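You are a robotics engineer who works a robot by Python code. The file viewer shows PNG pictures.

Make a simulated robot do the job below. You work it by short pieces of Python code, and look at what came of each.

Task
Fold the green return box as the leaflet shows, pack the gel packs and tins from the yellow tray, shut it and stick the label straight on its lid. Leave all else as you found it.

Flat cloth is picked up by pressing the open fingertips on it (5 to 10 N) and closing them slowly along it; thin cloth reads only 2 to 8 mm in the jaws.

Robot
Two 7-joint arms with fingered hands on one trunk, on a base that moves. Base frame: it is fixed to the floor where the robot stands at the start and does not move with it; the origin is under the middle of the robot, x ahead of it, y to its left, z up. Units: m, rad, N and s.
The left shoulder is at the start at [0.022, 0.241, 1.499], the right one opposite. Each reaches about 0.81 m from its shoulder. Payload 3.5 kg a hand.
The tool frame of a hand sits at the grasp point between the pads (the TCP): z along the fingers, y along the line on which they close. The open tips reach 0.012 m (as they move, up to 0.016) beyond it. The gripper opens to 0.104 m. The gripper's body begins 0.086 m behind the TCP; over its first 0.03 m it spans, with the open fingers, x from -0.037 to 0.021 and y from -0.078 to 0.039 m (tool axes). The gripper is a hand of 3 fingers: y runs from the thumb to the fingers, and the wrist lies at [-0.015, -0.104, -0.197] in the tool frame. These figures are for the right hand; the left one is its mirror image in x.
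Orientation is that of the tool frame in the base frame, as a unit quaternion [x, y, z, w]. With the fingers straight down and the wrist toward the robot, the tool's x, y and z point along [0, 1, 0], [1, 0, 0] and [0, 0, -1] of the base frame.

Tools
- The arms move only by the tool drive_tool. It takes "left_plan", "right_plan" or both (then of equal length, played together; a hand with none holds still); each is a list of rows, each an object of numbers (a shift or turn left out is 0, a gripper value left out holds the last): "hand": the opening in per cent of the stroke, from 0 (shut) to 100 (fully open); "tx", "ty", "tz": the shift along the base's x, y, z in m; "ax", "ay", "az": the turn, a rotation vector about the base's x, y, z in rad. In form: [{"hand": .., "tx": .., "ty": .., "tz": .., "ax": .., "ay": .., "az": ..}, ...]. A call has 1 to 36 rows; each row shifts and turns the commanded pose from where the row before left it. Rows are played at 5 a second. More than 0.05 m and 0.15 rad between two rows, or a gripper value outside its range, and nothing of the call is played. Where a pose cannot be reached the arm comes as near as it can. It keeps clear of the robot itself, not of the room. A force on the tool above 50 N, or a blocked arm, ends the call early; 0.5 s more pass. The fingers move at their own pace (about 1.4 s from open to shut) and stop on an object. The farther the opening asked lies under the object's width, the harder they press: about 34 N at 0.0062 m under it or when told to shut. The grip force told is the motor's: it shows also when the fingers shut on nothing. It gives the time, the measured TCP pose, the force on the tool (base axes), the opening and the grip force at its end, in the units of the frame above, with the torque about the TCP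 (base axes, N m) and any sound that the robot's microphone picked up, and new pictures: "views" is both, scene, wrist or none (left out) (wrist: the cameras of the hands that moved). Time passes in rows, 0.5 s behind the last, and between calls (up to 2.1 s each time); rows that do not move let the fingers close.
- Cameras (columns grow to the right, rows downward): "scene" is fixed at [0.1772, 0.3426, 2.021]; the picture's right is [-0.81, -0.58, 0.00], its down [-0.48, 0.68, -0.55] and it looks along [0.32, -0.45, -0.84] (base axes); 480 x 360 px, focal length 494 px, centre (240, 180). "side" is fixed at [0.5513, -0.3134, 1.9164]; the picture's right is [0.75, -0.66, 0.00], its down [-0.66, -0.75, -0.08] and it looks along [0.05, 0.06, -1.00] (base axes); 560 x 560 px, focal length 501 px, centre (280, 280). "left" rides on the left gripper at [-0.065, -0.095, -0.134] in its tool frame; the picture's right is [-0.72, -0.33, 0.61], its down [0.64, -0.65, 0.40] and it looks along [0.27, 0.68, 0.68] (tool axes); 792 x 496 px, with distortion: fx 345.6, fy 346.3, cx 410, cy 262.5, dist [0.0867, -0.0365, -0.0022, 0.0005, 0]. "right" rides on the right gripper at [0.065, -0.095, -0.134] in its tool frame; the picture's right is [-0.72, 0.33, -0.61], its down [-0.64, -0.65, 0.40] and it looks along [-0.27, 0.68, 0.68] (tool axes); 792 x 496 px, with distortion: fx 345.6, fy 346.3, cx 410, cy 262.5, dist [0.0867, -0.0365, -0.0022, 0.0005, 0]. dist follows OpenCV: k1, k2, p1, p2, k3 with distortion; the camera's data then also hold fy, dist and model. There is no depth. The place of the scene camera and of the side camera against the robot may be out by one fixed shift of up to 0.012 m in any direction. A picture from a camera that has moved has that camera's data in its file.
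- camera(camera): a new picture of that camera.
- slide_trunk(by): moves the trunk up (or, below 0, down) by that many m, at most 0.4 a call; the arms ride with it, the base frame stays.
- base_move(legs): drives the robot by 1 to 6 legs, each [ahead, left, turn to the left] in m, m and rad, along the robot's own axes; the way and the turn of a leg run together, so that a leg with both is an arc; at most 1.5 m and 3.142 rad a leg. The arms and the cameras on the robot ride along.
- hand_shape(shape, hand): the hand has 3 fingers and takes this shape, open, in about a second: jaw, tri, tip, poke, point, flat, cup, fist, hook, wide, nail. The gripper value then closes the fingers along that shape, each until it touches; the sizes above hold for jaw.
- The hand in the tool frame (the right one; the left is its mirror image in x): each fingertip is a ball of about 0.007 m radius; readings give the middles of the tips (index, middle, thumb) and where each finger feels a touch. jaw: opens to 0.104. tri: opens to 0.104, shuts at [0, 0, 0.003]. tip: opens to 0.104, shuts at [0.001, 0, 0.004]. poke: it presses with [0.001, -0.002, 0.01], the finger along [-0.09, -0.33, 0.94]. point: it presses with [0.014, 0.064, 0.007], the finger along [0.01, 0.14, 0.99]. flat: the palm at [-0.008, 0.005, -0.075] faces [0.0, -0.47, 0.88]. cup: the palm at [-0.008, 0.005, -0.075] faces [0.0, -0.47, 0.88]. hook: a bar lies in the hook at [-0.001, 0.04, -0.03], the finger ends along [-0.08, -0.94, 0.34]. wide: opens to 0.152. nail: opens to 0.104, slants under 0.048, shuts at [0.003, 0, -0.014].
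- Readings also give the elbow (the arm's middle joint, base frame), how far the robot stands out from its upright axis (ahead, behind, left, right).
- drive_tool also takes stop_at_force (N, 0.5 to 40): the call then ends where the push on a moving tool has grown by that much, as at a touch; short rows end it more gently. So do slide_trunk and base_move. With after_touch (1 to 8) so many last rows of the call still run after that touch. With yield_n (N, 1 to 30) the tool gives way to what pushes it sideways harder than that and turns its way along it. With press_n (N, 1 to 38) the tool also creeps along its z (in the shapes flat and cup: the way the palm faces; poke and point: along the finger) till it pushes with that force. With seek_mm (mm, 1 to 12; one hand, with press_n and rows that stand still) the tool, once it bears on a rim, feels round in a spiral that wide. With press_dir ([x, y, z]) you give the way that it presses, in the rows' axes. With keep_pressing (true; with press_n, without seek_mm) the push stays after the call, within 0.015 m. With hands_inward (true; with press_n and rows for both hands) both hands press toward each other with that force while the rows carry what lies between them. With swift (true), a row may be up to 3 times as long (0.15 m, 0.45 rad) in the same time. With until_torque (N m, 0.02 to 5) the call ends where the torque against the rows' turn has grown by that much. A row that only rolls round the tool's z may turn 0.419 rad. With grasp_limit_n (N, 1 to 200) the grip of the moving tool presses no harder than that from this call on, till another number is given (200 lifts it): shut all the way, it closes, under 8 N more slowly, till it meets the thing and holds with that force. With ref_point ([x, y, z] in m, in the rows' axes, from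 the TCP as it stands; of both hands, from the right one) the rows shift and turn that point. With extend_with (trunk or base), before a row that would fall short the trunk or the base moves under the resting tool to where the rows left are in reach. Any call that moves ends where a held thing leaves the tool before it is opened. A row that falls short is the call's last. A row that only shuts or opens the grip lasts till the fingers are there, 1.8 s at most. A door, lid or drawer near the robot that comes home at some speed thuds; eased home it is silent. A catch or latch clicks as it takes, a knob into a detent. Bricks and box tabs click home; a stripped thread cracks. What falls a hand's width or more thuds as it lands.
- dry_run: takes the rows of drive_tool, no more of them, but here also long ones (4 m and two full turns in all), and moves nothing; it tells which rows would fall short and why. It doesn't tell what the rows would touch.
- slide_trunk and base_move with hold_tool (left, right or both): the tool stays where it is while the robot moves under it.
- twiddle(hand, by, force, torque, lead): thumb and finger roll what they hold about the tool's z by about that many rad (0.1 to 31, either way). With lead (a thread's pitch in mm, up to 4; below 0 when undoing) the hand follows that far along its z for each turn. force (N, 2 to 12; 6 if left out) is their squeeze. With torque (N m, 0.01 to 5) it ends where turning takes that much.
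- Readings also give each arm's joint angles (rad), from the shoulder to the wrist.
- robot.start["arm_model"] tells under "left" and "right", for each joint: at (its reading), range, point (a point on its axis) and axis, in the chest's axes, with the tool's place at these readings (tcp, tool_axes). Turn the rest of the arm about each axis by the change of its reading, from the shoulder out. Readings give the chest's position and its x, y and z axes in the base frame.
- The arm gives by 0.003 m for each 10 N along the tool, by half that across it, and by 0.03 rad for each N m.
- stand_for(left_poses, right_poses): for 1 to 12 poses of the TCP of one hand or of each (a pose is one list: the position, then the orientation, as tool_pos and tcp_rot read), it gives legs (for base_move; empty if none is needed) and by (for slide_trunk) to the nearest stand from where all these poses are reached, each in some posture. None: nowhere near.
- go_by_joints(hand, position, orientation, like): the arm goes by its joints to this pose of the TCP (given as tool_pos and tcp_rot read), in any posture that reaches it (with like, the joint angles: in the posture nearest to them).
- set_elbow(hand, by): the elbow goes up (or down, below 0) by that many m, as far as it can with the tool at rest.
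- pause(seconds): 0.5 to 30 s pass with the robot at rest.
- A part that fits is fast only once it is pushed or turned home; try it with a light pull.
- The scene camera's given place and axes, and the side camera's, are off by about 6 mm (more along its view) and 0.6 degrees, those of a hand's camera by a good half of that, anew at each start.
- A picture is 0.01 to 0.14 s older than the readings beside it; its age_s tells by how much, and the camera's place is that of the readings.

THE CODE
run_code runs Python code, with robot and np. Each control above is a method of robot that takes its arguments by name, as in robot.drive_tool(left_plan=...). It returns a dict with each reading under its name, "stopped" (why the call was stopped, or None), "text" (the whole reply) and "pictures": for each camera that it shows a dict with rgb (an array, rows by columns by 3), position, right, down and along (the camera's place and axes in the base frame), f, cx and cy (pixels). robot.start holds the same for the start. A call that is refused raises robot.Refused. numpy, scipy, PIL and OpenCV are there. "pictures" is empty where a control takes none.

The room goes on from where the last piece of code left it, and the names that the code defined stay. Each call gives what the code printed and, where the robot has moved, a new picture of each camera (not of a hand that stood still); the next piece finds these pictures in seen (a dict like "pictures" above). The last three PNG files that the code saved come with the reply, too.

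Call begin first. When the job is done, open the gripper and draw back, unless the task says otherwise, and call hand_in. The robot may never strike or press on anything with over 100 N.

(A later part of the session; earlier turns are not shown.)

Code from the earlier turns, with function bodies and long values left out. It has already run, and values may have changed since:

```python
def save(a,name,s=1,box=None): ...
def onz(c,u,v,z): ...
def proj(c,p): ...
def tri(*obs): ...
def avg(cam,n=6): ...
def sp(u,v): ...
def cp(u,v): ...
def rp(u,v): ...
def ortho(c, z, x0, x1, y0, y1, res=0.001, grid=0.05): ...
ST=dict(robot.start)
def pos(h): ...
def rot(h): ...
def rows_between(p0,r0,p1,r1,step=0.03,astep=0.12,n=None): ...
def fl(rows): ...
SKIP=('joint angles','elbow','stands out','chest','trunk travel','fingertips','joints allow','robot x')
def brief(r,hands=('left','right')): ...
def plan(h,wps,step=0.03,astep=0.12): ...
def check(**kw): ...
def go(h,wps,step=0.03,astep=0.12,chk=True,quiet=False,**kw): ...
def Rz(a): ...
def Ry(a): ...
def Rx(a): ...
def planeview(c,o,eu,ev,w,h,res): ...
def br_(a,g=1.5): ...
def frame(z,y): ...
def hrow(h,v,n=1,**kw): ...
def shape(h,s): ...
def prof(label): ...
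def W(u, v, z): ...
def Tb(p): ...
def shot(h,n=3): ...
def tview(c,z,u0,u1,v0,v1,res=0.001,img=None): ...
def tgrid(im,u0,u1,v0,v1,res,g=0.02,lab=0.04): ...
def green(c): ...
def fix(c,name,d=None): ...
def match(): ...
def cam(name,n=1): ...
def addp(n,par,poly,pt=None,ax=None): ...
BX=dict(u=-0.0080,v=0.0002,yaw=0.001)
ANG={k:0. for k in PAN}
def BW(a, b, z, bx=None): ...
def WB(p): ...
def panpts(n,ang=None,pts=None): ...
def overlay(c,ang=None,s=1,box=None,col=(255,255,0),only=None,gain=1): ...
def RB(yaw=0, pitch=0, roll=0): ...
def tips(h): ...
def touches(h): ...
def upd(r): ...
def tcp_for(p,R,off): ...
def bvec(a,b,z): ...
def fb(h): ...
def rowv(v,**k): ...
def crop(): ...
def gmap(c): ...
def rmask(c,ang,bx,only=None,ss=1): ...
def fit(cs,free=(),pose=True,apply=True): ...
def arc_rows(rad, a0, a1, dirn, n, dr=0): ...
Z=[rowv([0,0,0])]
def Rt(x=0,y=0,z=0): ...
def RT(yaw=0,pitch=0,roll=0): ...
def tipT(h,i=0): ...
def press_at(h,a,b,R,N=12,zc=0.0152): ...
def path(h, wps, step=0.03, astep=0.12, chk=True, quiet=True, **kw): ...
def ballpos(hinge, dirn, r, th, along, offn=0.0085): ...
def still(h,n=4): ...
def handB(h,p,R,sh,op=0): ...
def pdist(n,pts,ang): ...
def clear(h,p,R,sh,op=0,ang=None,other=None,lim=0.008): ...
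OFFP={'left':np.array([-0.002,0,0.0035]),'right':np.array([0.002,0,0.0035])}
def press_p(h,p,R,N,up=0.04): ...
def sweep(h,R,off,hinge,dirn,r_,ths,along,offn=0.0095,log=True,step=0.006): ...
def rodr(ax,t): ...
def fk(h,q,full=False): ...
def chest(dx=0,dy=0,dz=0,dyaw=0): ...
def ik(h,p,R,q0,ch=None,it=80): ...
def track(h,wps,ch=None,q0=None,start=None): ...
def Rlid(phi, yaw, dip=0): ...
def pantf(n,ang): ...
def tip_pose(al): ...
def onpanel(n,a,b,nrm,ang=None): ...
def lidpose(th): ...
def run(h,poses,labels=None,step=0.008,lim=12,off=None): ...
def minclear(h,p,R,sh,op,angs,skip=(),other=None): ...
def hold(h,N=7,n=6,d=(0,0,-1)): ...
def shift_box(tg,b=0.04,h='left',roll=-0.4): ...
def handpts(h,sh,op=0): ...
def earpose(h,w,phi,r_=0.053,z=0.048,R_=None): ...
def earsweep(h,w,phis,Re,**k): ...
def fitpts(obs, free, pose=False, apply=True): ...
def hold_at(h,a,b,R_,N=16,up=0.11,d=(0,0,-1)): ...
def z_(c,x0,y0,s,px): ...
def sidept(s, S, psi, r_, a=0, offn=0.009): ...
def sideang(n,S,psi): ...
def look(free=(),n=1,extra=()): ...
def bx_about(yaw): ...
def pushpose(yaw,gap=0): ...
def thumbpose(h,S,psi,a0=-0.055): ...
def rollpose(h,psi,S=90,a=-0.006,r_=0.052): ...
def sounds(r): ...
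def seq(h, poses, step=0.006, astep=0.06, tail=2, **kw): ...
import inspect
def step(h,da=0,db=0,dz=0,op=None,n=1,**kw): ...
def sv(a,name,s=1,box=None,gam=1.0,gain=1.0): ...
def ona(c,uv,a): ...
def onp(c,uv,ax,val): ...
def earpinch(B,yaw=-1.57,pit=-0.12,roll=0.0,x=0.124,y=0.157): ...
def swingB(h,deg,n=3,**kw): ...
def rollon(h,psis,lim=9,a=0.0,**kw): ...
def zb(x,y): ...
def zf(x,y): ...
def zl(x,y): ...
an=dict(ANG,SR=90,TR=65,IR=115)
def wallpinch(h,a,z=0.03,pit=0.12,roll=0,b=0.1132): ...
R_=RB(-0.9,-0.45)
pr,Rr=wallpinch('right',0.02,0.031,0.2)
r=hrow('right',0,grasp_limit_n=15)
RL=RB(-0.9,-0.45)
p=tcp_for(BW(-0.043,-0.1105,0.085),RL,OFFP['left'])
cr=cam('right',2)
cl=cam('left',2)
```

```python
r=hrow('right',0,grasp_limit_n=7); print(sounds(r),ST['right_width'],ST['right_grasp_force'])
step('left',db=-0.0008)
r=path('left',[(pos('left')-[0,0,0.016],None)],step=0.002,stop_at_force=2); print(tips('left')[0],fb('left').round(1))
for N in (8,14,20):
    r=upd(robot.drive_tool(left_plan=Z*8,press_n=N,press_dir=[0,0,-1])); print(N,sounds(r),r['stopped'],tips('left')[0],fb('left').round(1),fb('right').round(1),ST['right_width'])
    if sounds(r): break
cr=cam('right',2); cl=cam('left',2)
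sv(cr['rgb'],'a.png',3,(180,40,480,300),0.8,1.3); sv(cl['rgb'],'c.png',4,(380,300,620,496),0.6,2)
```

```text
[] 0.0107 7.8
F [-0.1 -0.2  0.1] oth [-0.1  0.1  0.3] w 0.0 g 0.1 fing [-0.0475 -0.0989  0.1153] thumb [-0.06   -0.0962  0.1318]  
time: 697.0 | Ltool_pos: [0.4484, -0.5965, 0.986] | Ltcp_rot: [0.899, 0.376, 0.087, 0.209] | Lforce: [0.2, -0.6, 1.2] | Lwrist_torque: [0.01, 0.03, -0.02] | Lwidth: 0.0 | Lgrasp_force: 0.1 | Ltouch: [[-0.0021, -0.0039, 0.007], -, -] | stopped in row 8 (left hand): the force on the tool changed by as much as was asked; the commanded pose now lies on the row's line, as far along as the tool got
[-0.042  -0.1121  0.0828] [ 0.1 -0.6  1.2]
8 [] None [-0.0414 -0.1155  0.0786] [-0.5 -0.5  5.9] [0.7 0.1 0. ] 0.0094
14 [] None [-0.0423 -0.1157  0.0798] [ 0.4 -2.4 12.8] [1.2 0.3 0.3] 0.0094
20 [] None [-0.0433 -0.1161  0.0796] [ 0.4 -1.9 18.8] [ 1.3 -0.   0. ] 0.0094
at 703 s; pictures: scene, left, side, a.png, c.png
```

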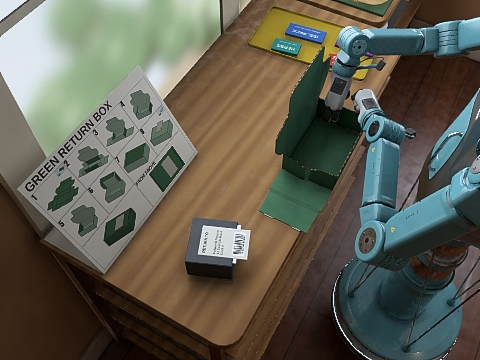

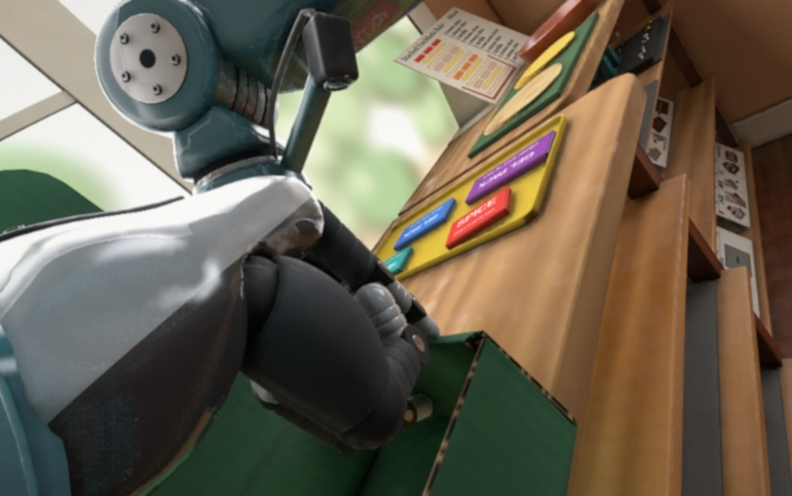

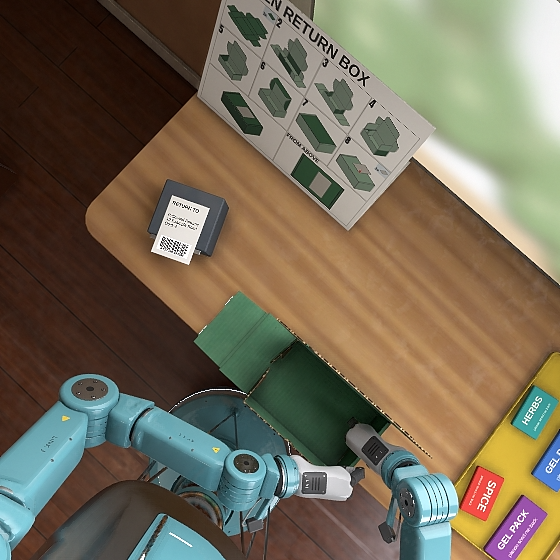

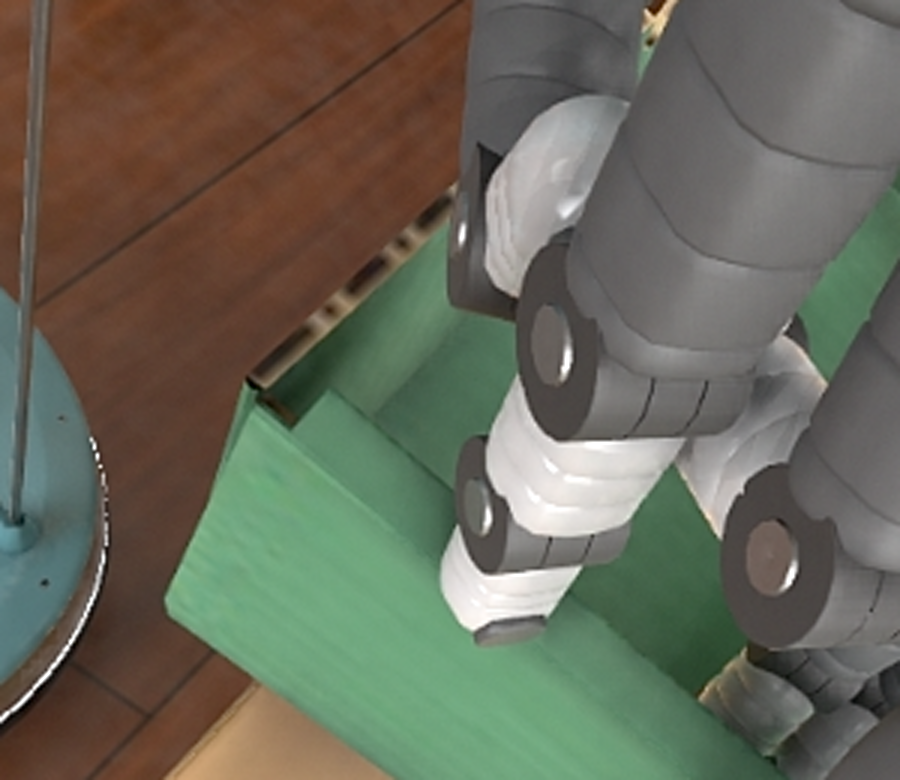

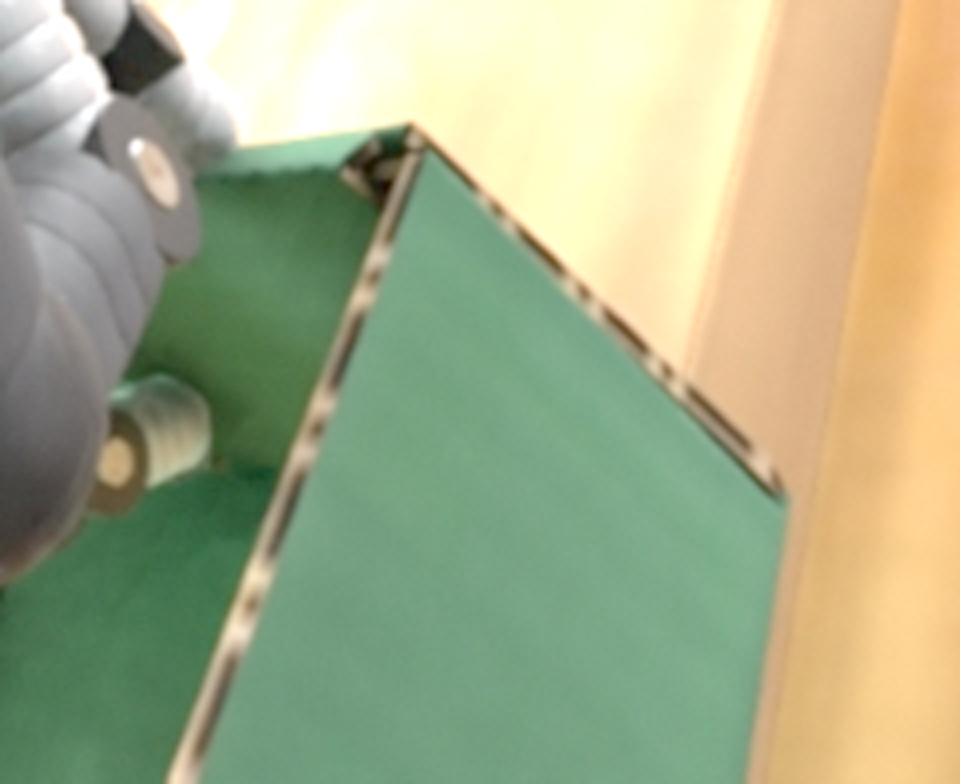

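```python
t=tips('left')[0]
step('left',dz=0.014,n=3)
t=tips('left')[0]; step('left',db=-0.1085-t[1])
r=path('left',[(pos('left')-[0,0,0.016],None)],step=0.002,stop_at_force=2); print(tips('left')[0],fb('left').round(1))
for N in (6,11,16):
    r=upd(robot.drive_tool(left_plan=Z*6,press_n=N,press_dir=[0,0,-1])); print(N,sounds(r),r['stopped'],tips('left')[0],fb('left').round(1),fb('right').round(1),ST['right_width'],ST['left_touch'])
    if sounds(r): break
cr=cam('right',2); cl=cam('left',2)
sv(cr['rgb'],'a.png',3,(180,40,480,300),0.8,1.3); sv(cl['rgb'],'c.png',4,(380,300,620,496),0.6,2)
```

```text
F [ 1.7 -1.9  2.5] oth [-1.7  1.3  0.1] w 0.0 g 0.0 fing [-0.0485 -0.0981  0.1031] thumb [-0.0598 -0.0969  0.1202]  
F [ 0.4 -1.1  2.4] oth [-0.5  0.7 -0.1] w 0.0 g 0.1 fing [-0.0485 -0.0971  0.1012] thumb [-0.061  -0.0951  0.1182]  
time: 706.5 | Ltool_pos: [0.4463, -0.5944, 0.9825] | Ltcp_rot: [0.899, 0.375, 0.089, 0.21] | Lforce: [-1.6, 0.5, 1.9] | Lwrist_torque: [-0.03, -0.02, 0.01] | Lwidth: 0.0 | Lgrasp_force: 0.0 | Ltouch: [[0.0006, -0.0034, 0.0061], -, -] | stopped in row 3 (left hand): the force on the tool changed by as much as was asked; the commanded pose now lies on the row's line, as far along as the tool got
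[-0.0439 -0.1114  0.08  ] [-1.5  0.7  1.9]
6 [] None [-0.0418 -0.1128  0.0803] [-0.5 -0.6  4.2] [0.9 0.6 0.1] 0.0069 [[0.0001, -0.0008, 0.0069], None, None]
11 [] None [-0.042  -0.1113  0.0791] [ 0.4 -1.7  9.3] [ 0.9  0.7 -0. ] 0.0081 [[-0.0007, -0.0028, 0.0052], None, None]
16 [] None [-0.042  -0.1097  0.0694] [-0.3 -2.2 13.1] [0.5 0.9 0.1] 0.008 [[0.0021, -0.0033, -0.0005], None, None]
at 711 s; pictures: scene, left, side, a.png, c.png
```

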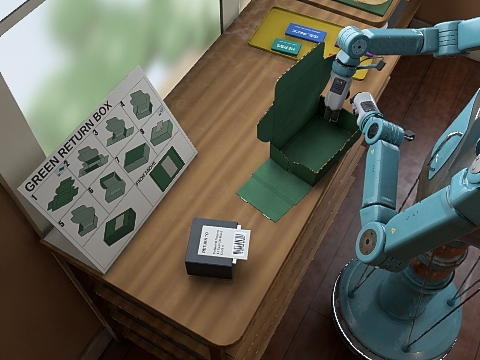

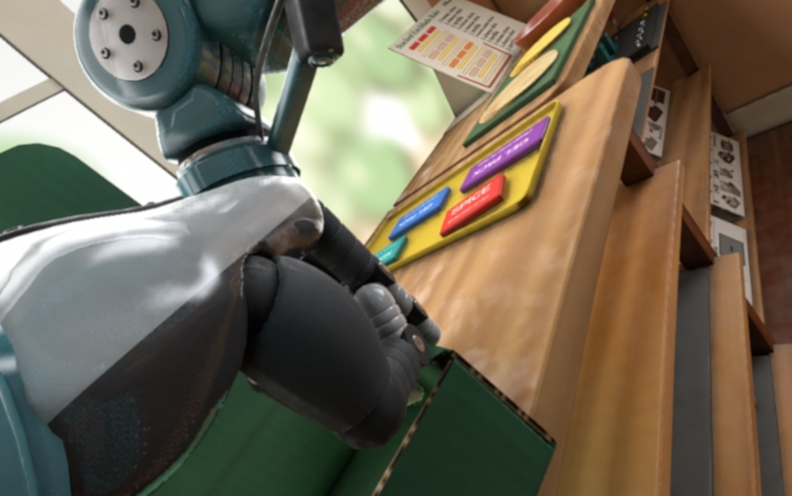

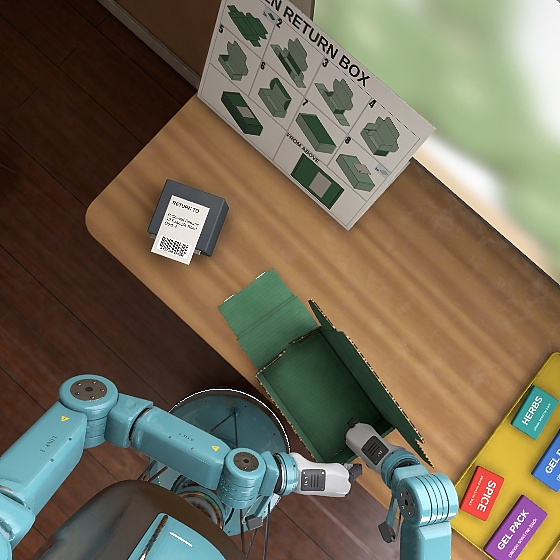

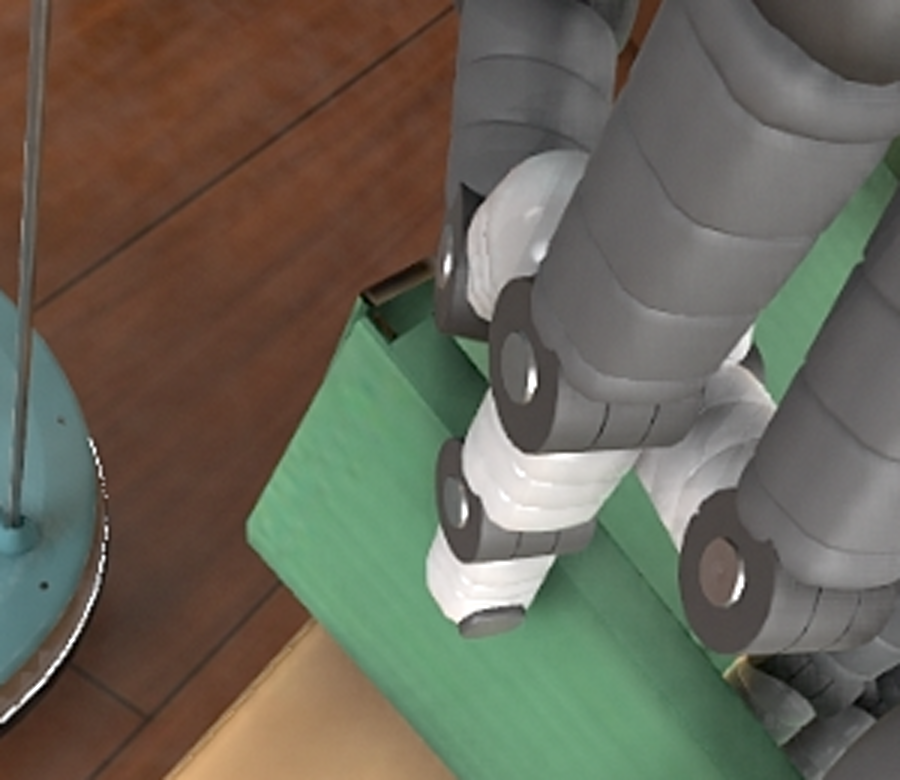

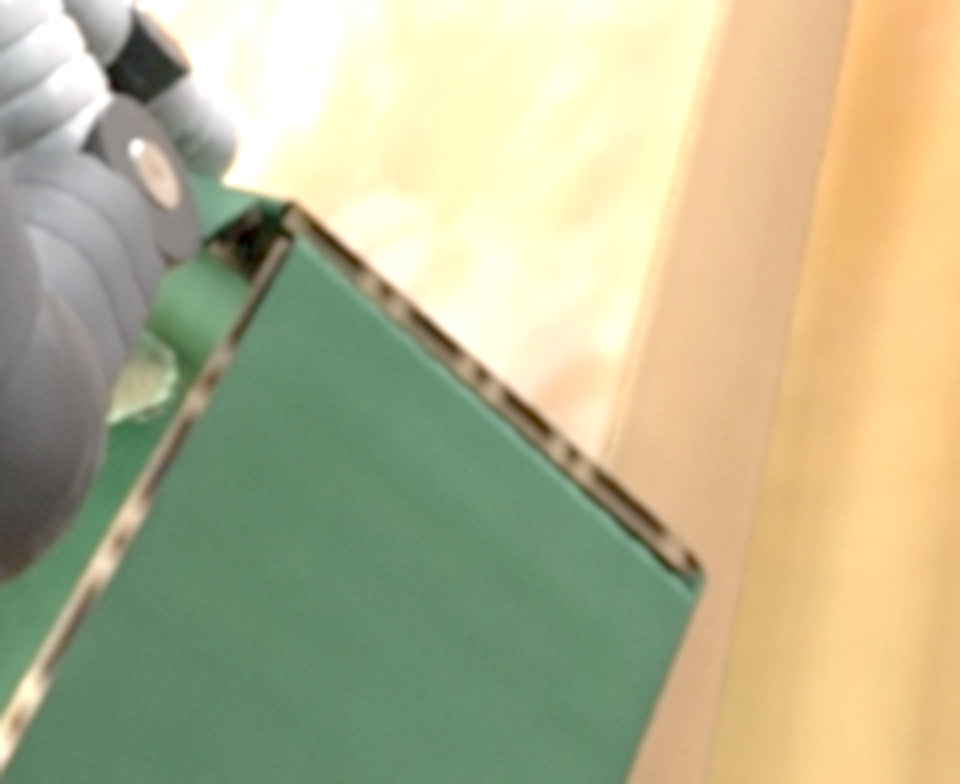

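```python
r=path('left',[(pos('left')+[0,0,0.05],None)],step=0.01); print(sounds(r),tips('left')[0],fb('left').round(1),fb('right').round(1),ST['right_width'])
p=pos('left'); r=path('left',[(p+[0,0,0.03]+bvec(0,0.12,0),RB(-1.3,-0.3))],step=0.025)
BX.update(yaw=-0.26,u=-0.112,v=0.0)
cs=look(('B','F'),1); cs=look(('B','F','SR'),2,extra=('right','left'))
save(overlay(cs[0],s=3,box=(190,250,460,520)),'b.png'); save(overlay(cs[3],s=1.5,gain=1.3),'c.png')
print(tips('right'))
```

```text
[] [-0.0449 -0.109   0.1186] [0.  0.3 0.3] [-0.  -0.3  0.6] 0.008
{'u': -0.1191, 'v': 0.0079, 'yaw': -0.1903} {'B': 86.9, 'F': 88.5} -24704 -24704
{'u': -0.1198, 'v': 0.0092, 'yaw': -0.1856} {'B': 86.7, 'F': 88.3, 'SR': 89.2} -153911 -153911
[[ 0.0088 -0.1026  0.0279]
 [ 0.0267 -0.1024  0.031 ]
 [ 0.0182 -0.1221  0.0332]]
at 714 s; pictures: scene, left, side, b.png, c.png
```

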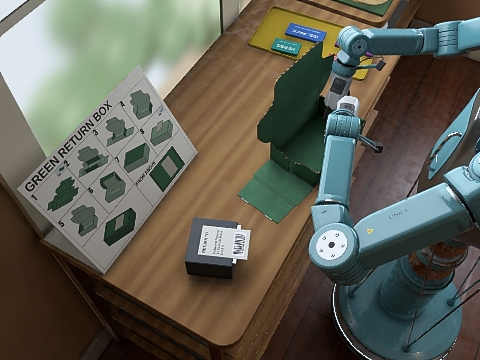

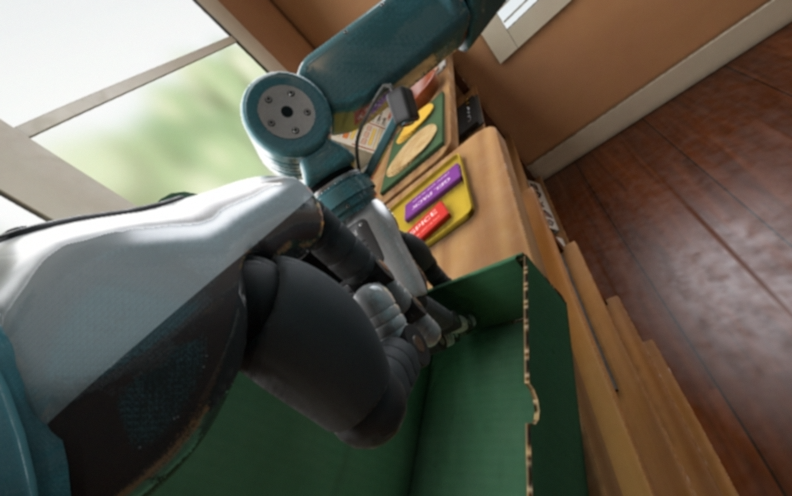

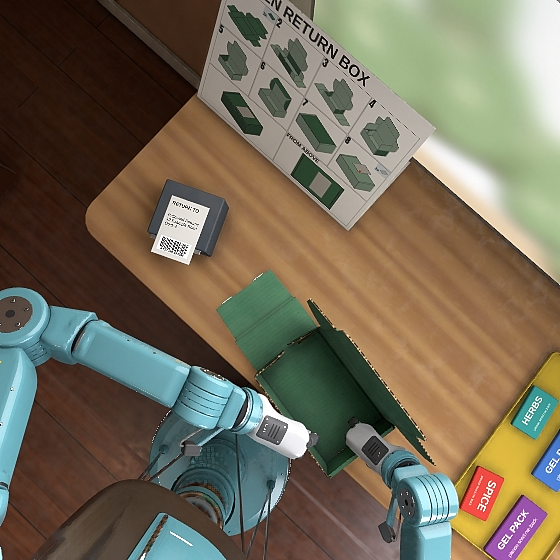

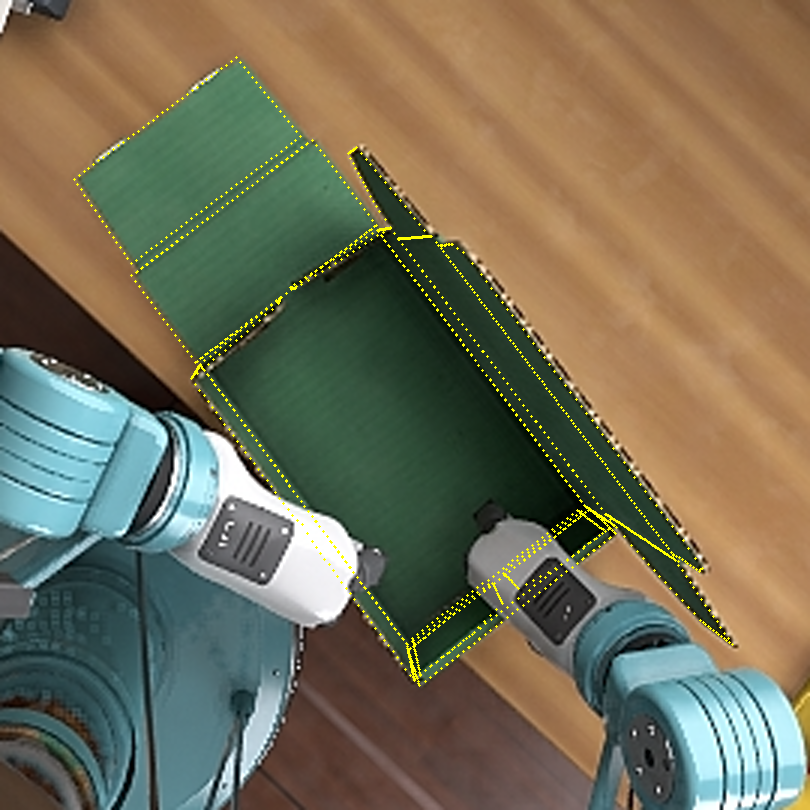

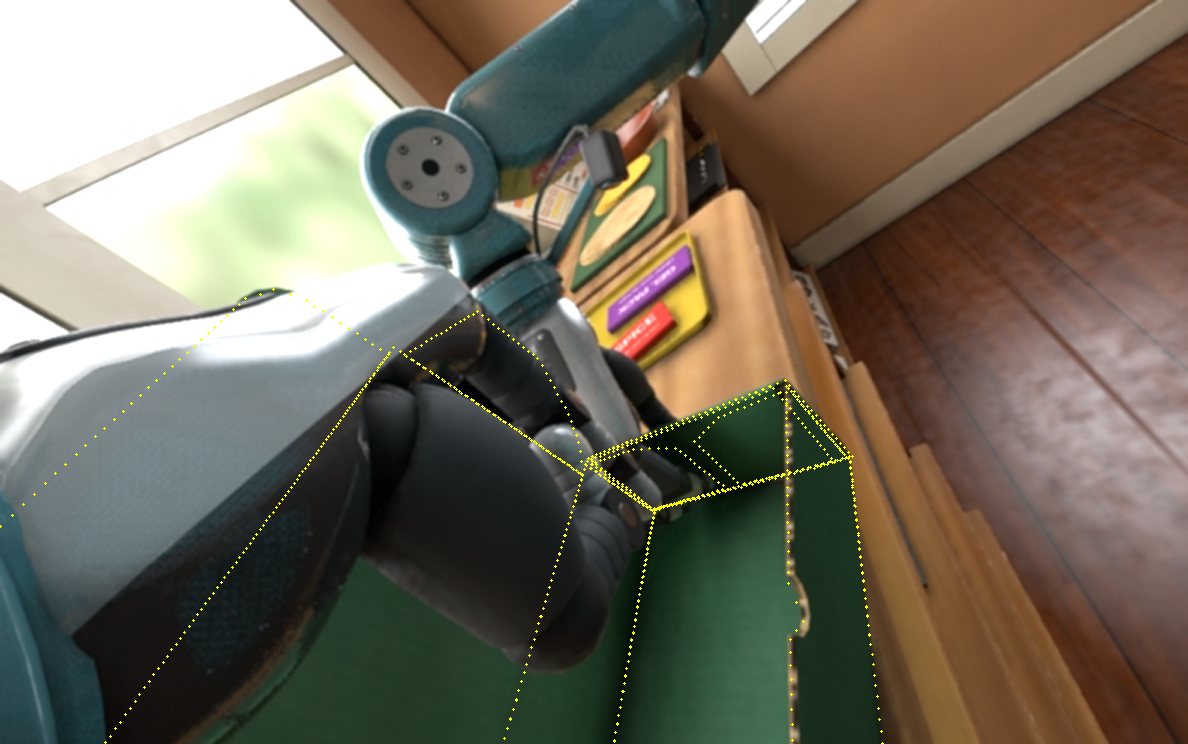

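```python
p=pos('left'); r=path('left',[(p+bvec(0.045,0.07,-0.02),RB(-1.45,-0.1))],step=0.025)
cl=cam('left',6); cr=cam('right',3)
uv=proj(cl,BW(0,-0.108,0.02)[None])[0].astype(int); print(uv,WB(cl['position']))
sv(cl['rgb'],'c.png',6,(uv[0]-90,uv[1]-80,uv[0]+90,uv[1]+80),0.55,2.5)
sv(cr['rgb'],'a.png',3,(220,60,620,440),0.8,1.3)
```

```text
[437 244] [-0.0977  0.1603  0.253 ]
at 716 s; pictures: scene, left, side, c.png, a.png
```

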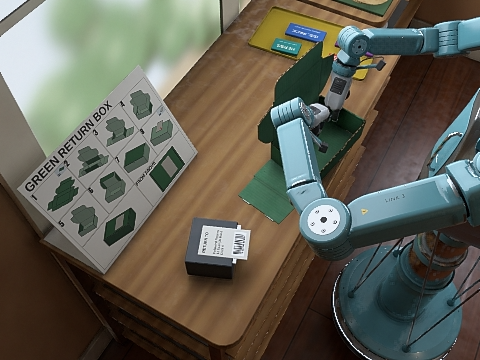

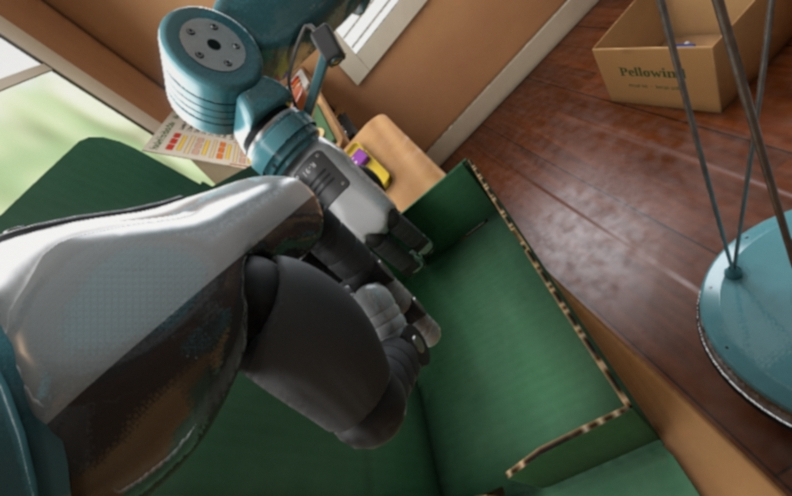

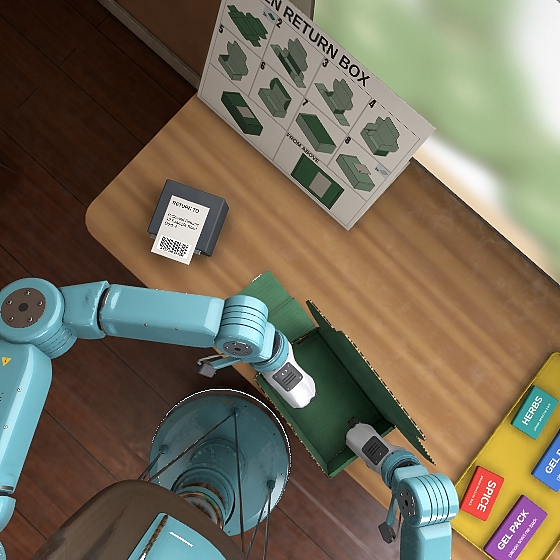

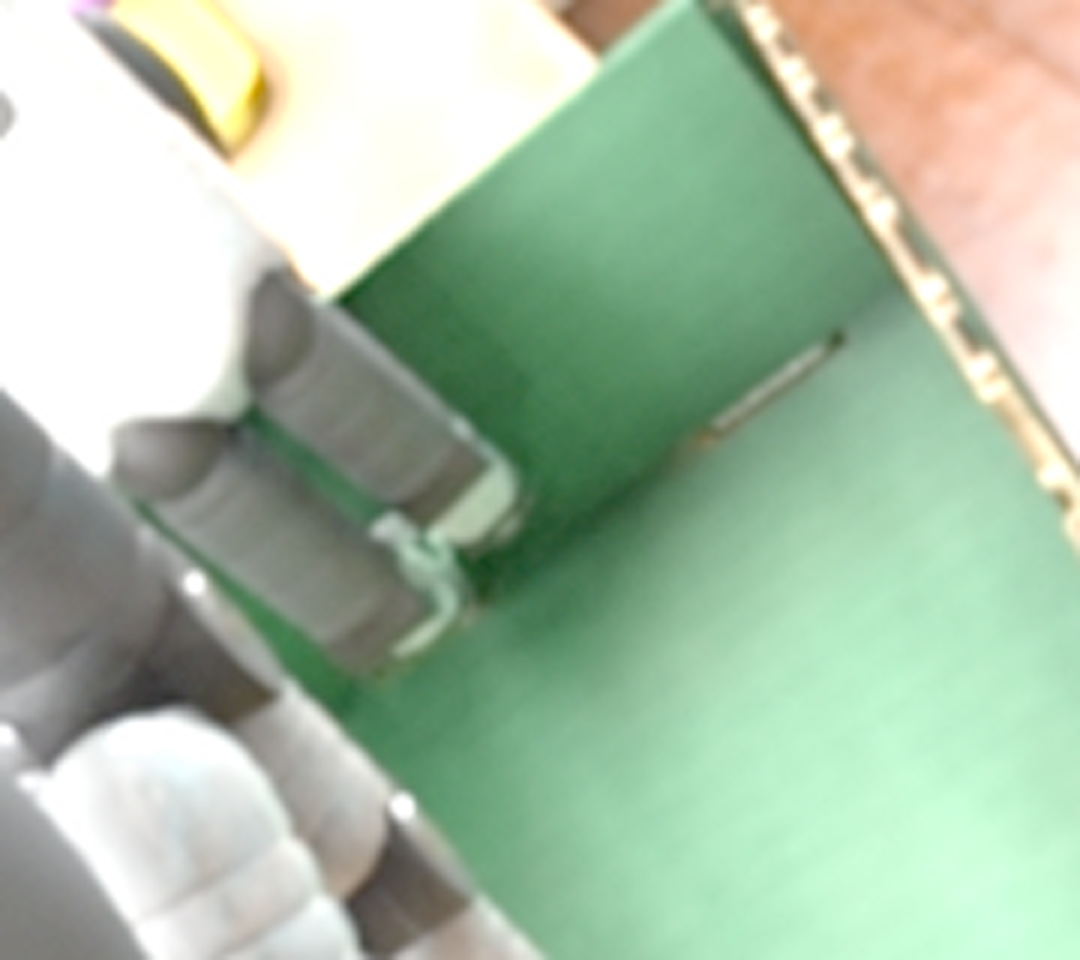

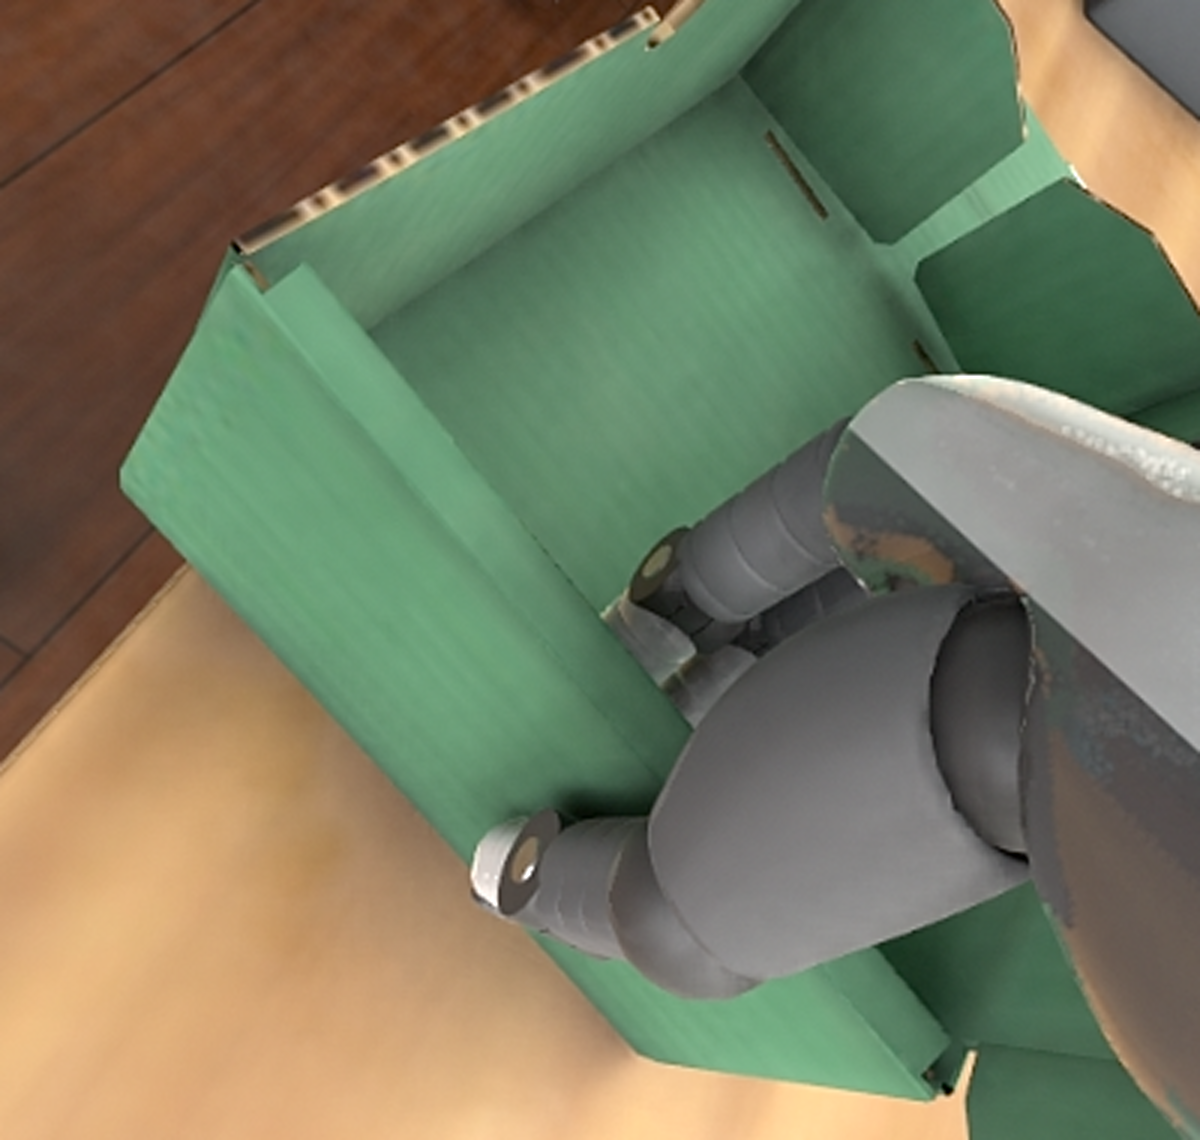

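```python
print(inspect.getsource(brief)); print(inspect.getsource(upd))
r=hrow('right',30,n=3,grasp_limit_n=200); print(sounds(r),ST['right_width'],ST['right_touch'],fb('right').round(1))
r=upd(robot.pause(seconds=2)); print(sounds(r),ST['right_touch'])
cl=cam('left',6); cr=cam('right',3)
sv(cl['rgb'],'c.png',6,(uv[0]-90,uv[1]-80,uv[0]+90,uv[1]+80),0.55,2.5)
sv(cr['rgb'],'a.png',3,(220,60,620,440),0.8,1.3)
```

```text
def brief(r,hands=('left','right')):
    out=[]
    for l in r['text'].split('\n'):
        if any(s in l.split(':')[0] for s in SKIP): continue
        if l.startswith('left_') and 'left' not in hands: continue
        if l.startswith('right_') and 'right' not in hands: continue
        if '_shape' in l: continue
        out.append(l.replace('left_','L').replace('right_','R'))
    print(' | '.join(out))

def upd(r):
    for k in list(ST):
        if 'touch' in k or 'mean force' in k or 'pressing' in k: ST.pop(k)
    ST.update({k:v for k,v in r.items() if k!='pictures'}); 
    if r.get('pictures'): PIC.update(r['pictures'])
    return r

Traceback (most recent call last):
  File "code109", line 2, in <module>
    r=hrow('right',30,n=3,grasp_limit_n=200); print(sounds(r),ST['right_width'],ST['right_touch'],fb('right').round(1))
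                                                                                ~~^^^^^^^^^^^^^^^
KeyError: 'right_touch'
at 717 s; pictures: scene, right, side
```

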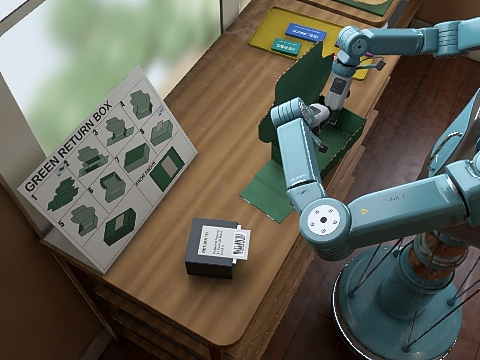

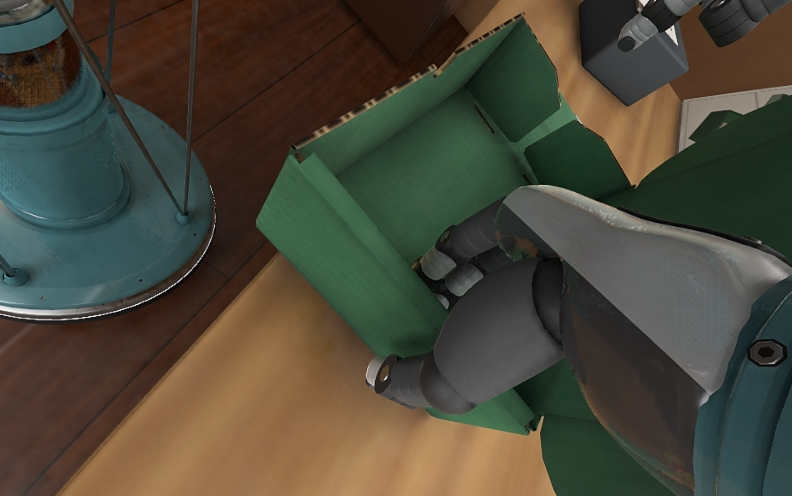

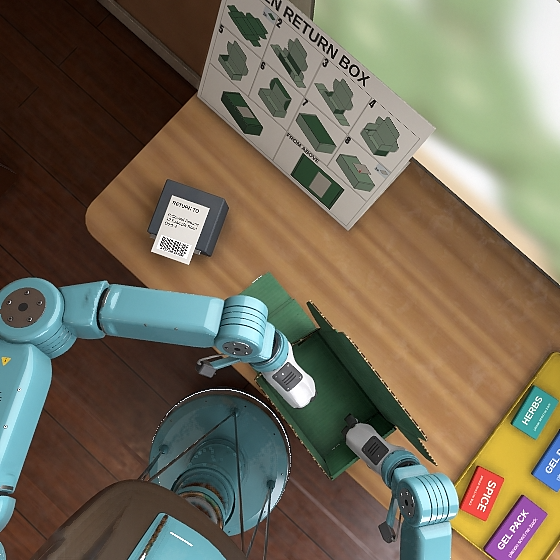

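```python
print(SKIP); print(r['text'])
LOG=[]
_upd0=upd
KNOWN=set(k for k in ST)|{'left_touch','right_touch','left_mean force','right_mean force','left_still pressing with','right_still pressing with'}
def upd(r):
    LOG.append(r['text'])
    for l in r['text'].split('\n'):
        k=l.split(':')[0]
        if k not in KNOWN and 'stopped' not in l and 'allow a turn' not in l and l.strip() and 'picture' not in l: print('  !!',l[:200])
    return _upd0(r)
p=pos('right'); r=path('right',[(p+[0,0,0.08],None),(p+[0,0,0.11]+bvec(-0.03,-0.05,0),None)],step=0.02)
p=pos('left'); r=path('left',[(p+bvec(0.0,-0.03,-0.02),RB(-1.5,0.0))],step=0.025)
cl=cam('left',6); uv=proj(cl,BW(0,-0.108,0.02)[None])[0].astype(int)
sv(cl['rgb'],'c.png',6,(uv[0]-90,uv[1]-80,uv[0]+90,uv[1]+80),0.55,2.5)
```

```text
('joint angles', 'elbow', 'stands out', 'chest', 'trunk travel', 'fingertips', 'joints allow', 'robot x')
time: 717.3
left_tool_pos: [0.484, -0.4085, 1.0305]
left_tcp_rot: [0.998, 0.023, 0.002, 0.05]
left_force: [0.2, 0.0, -0.2]
left_mean force: [0.09, 0.16, 0.06]
left_wrist_torque: [-0.01, 0.01, 0.02]
left_width: 0.0
left_grasp_force: 0.0
left_shape: poke
left_fingertips: [[-0.0016, 0.0012, 0.0031], [0.0087, -0.0041, -0.0469], [-0.0052, -0.0033, -0.0412]]
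left_joint angles: [1.117, 0.681, -1.283, 1.7, 1.703, -1.016, -0.819]
left_elbow: [0.289, -0.093, 1.2264]
right_tool_pos: [0.5071, -0.5916, 0.9343]
right_tcp_rot: [-0.049, 0.994, -0.1, 0.009]
right_force: [-0.5, -0.1, -0.2]
right_mean force: [-0.03, 0.31, -0.28]
right_wrist_torque: [-0.02, -0.04, -0.02]
right_width: 0.0315
right_grasp_force: 0.1
right_shape: jaw
right_fingertips: [[0.0056, 0.0236, 0.0038], [-0.0125, 0.0229, 0.004], [0.0003, -0.0226, 0.0029]]
right_joint angles: [0.663, 0.422, -0.794, 1.588, 1.038, -1.443, -0.822]
right_elbow: [0.3287, -0.8498, 1.1184]
right joints allow a turn about the tool's z of: [2.269, -2.443]
trunk travel left (down, up): [-0.435, 0.319]
robot x, y, heading: [0.0716, -0.5269, 0.107]
stands out: [0.495, 0.24, 0.48, 0.422]
chest position: [0.0905, -0.5251, 1.339]
chest axes: [[0.9932, 0.107, -0.0455], [-0.1071, 0.9942, 0.0], [0.0452, 0.0049, 0.999]]
at 720 s; pictures: scene, right, left, side, c.png
```

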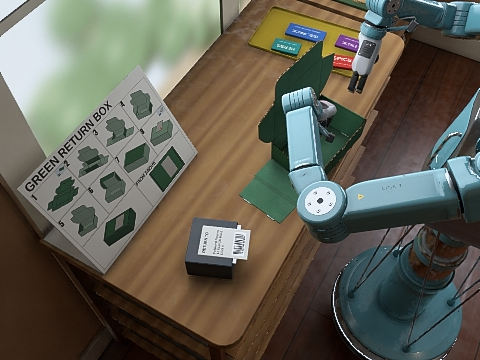

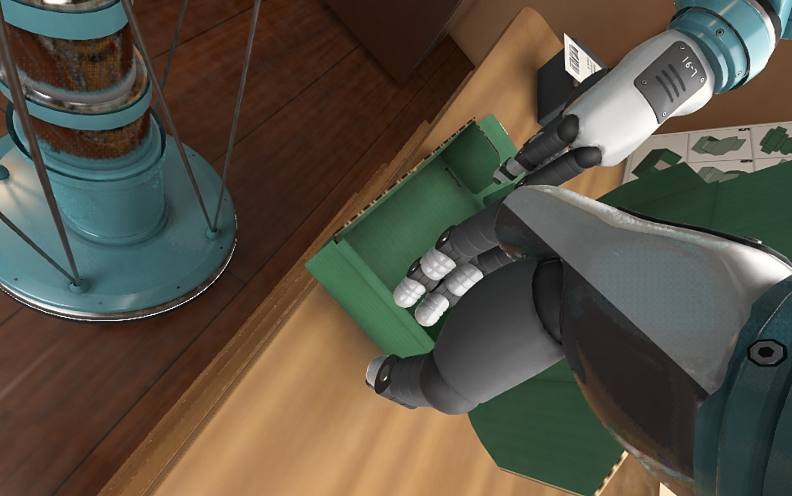

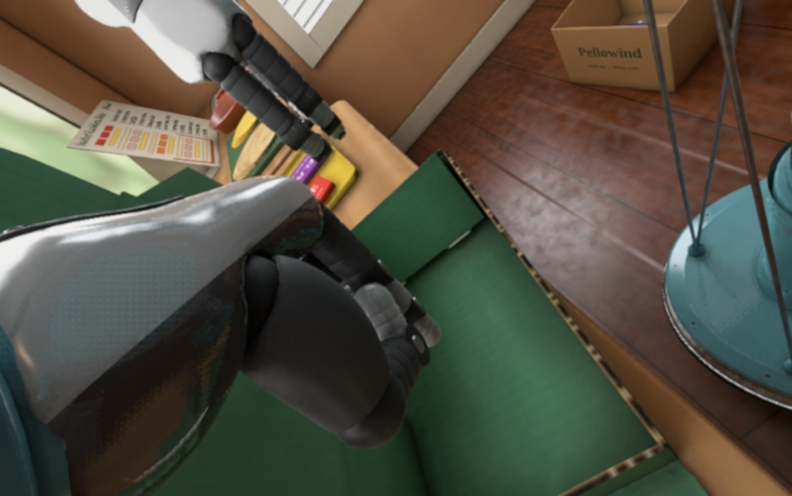

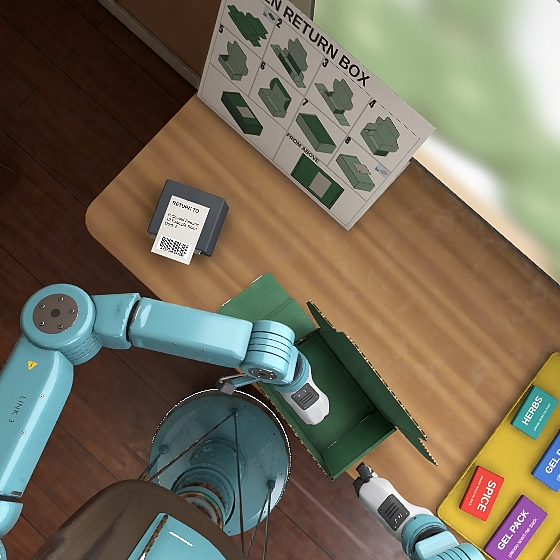

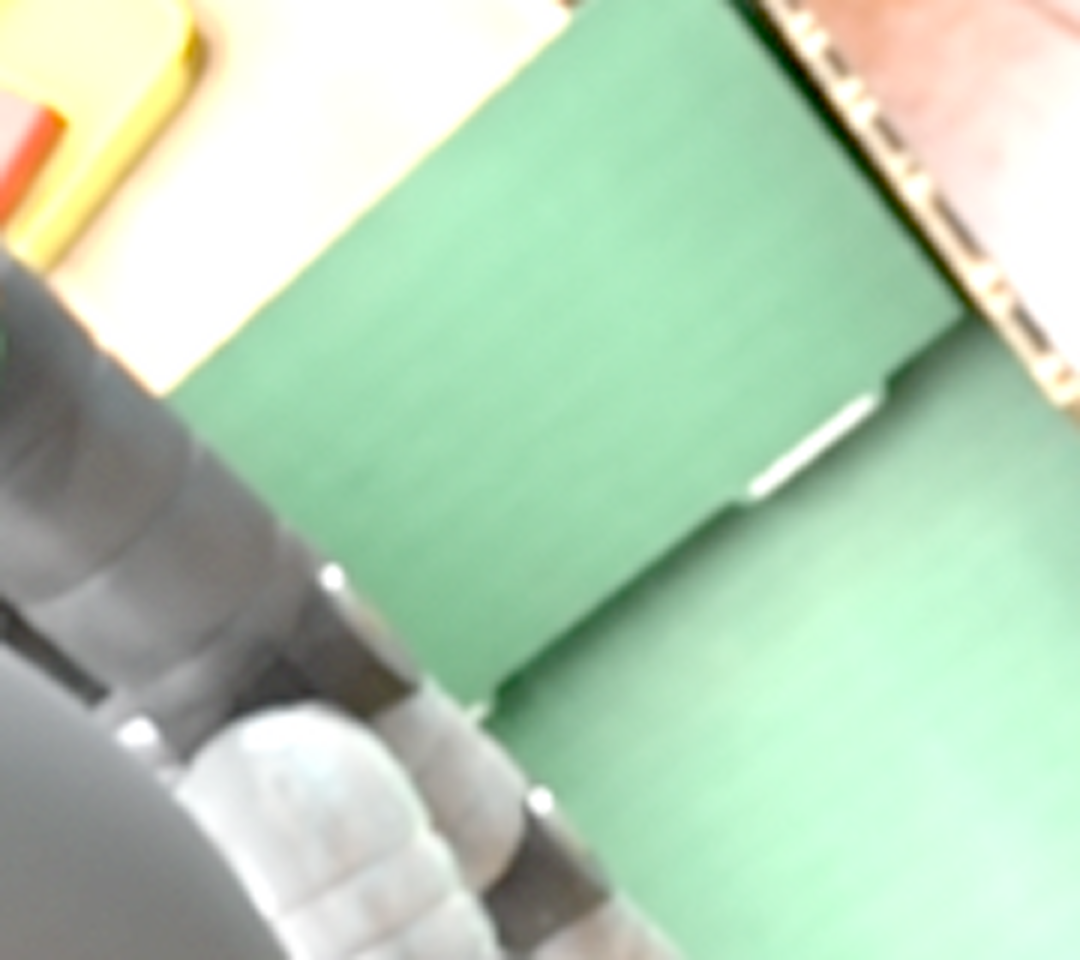

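```python
ANG.update(SR=86,TR=70,IR=98)
p=pos('left'); r=path('left',[(p+bvec(0.0,0.035,0.01),None)],step=0.025)
cs=look(('B','F','SR'),2,extra=('right',))
pr,Rr=wallpinch('right',0.0,0.024,0.15)
print(clear('right',pr,Rr,'jaw',10,dict(ANG,SR=90,TR=90,IR=90),lim=0.006))
hrow('right',42)
path('right',[(pr+[0,0,0.085],Rr),(pr+[0,0,0.045],Rr)],step=0.02)
path('right',[(pr,Rr)],step=0.005,stop_at_force=4); print(tips('right'),fb('right').round(1))
for N in (10,20,34):
    r=hrow('right',0,n=3,grasp_limit_n=N); print(N,sounds(r),ST['right_width'],ST['right_grasp_force'],fb('right').round(1),tips('right')[:,1])
cl=cam('left',6); uv=proj(cl,BW(0,-0.108,0.02)[None])[0].astype(int)
sv(cl['rgb'],'c.png',6,(uv[0]-90,uv[1]-80,uv[0]+90,uv[1]+80),0.55,2.5)
cr=cam('right',3); sv(cr['rgb'],'a.png',3,(220,100,620,460),0.8,1.3)
```

```text
{'u': -0.1211, 'v': 0.0061, 'yaw': -0.172} {'B': 86.6, 'F': 88.1, 'SR': 87.3} -58755 -58755
['thb2-eFR 1.8', 'mid2-eBR 0.5', 'thb2-SR -1.7', 'thb1-TR 4.1', 'mid2-IR -1.9']
[[-0.0076 -0.0859  0.0188]
 [ 0.01   -0.0867  0.0188]
 [-0.0024 -0.1429  0.0293]] [-0.5  0.6 -0.1]
10 [] 0.0135 10.3 [-0.   0.4  0.2] [-0.1071 -0.1054 -0.1272]
20 [] 0.0067 20.4 [0.3 0.1 0.1] [-0.1098 -0.1082 -0.1277]
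34 [] 0.0036 34.4 [ 0.1  0.1 -0.2] [-0.1105 -0.1089 -0.1271]
at 729 s; pictures: scene, right, left, side, c.png, a.png
```

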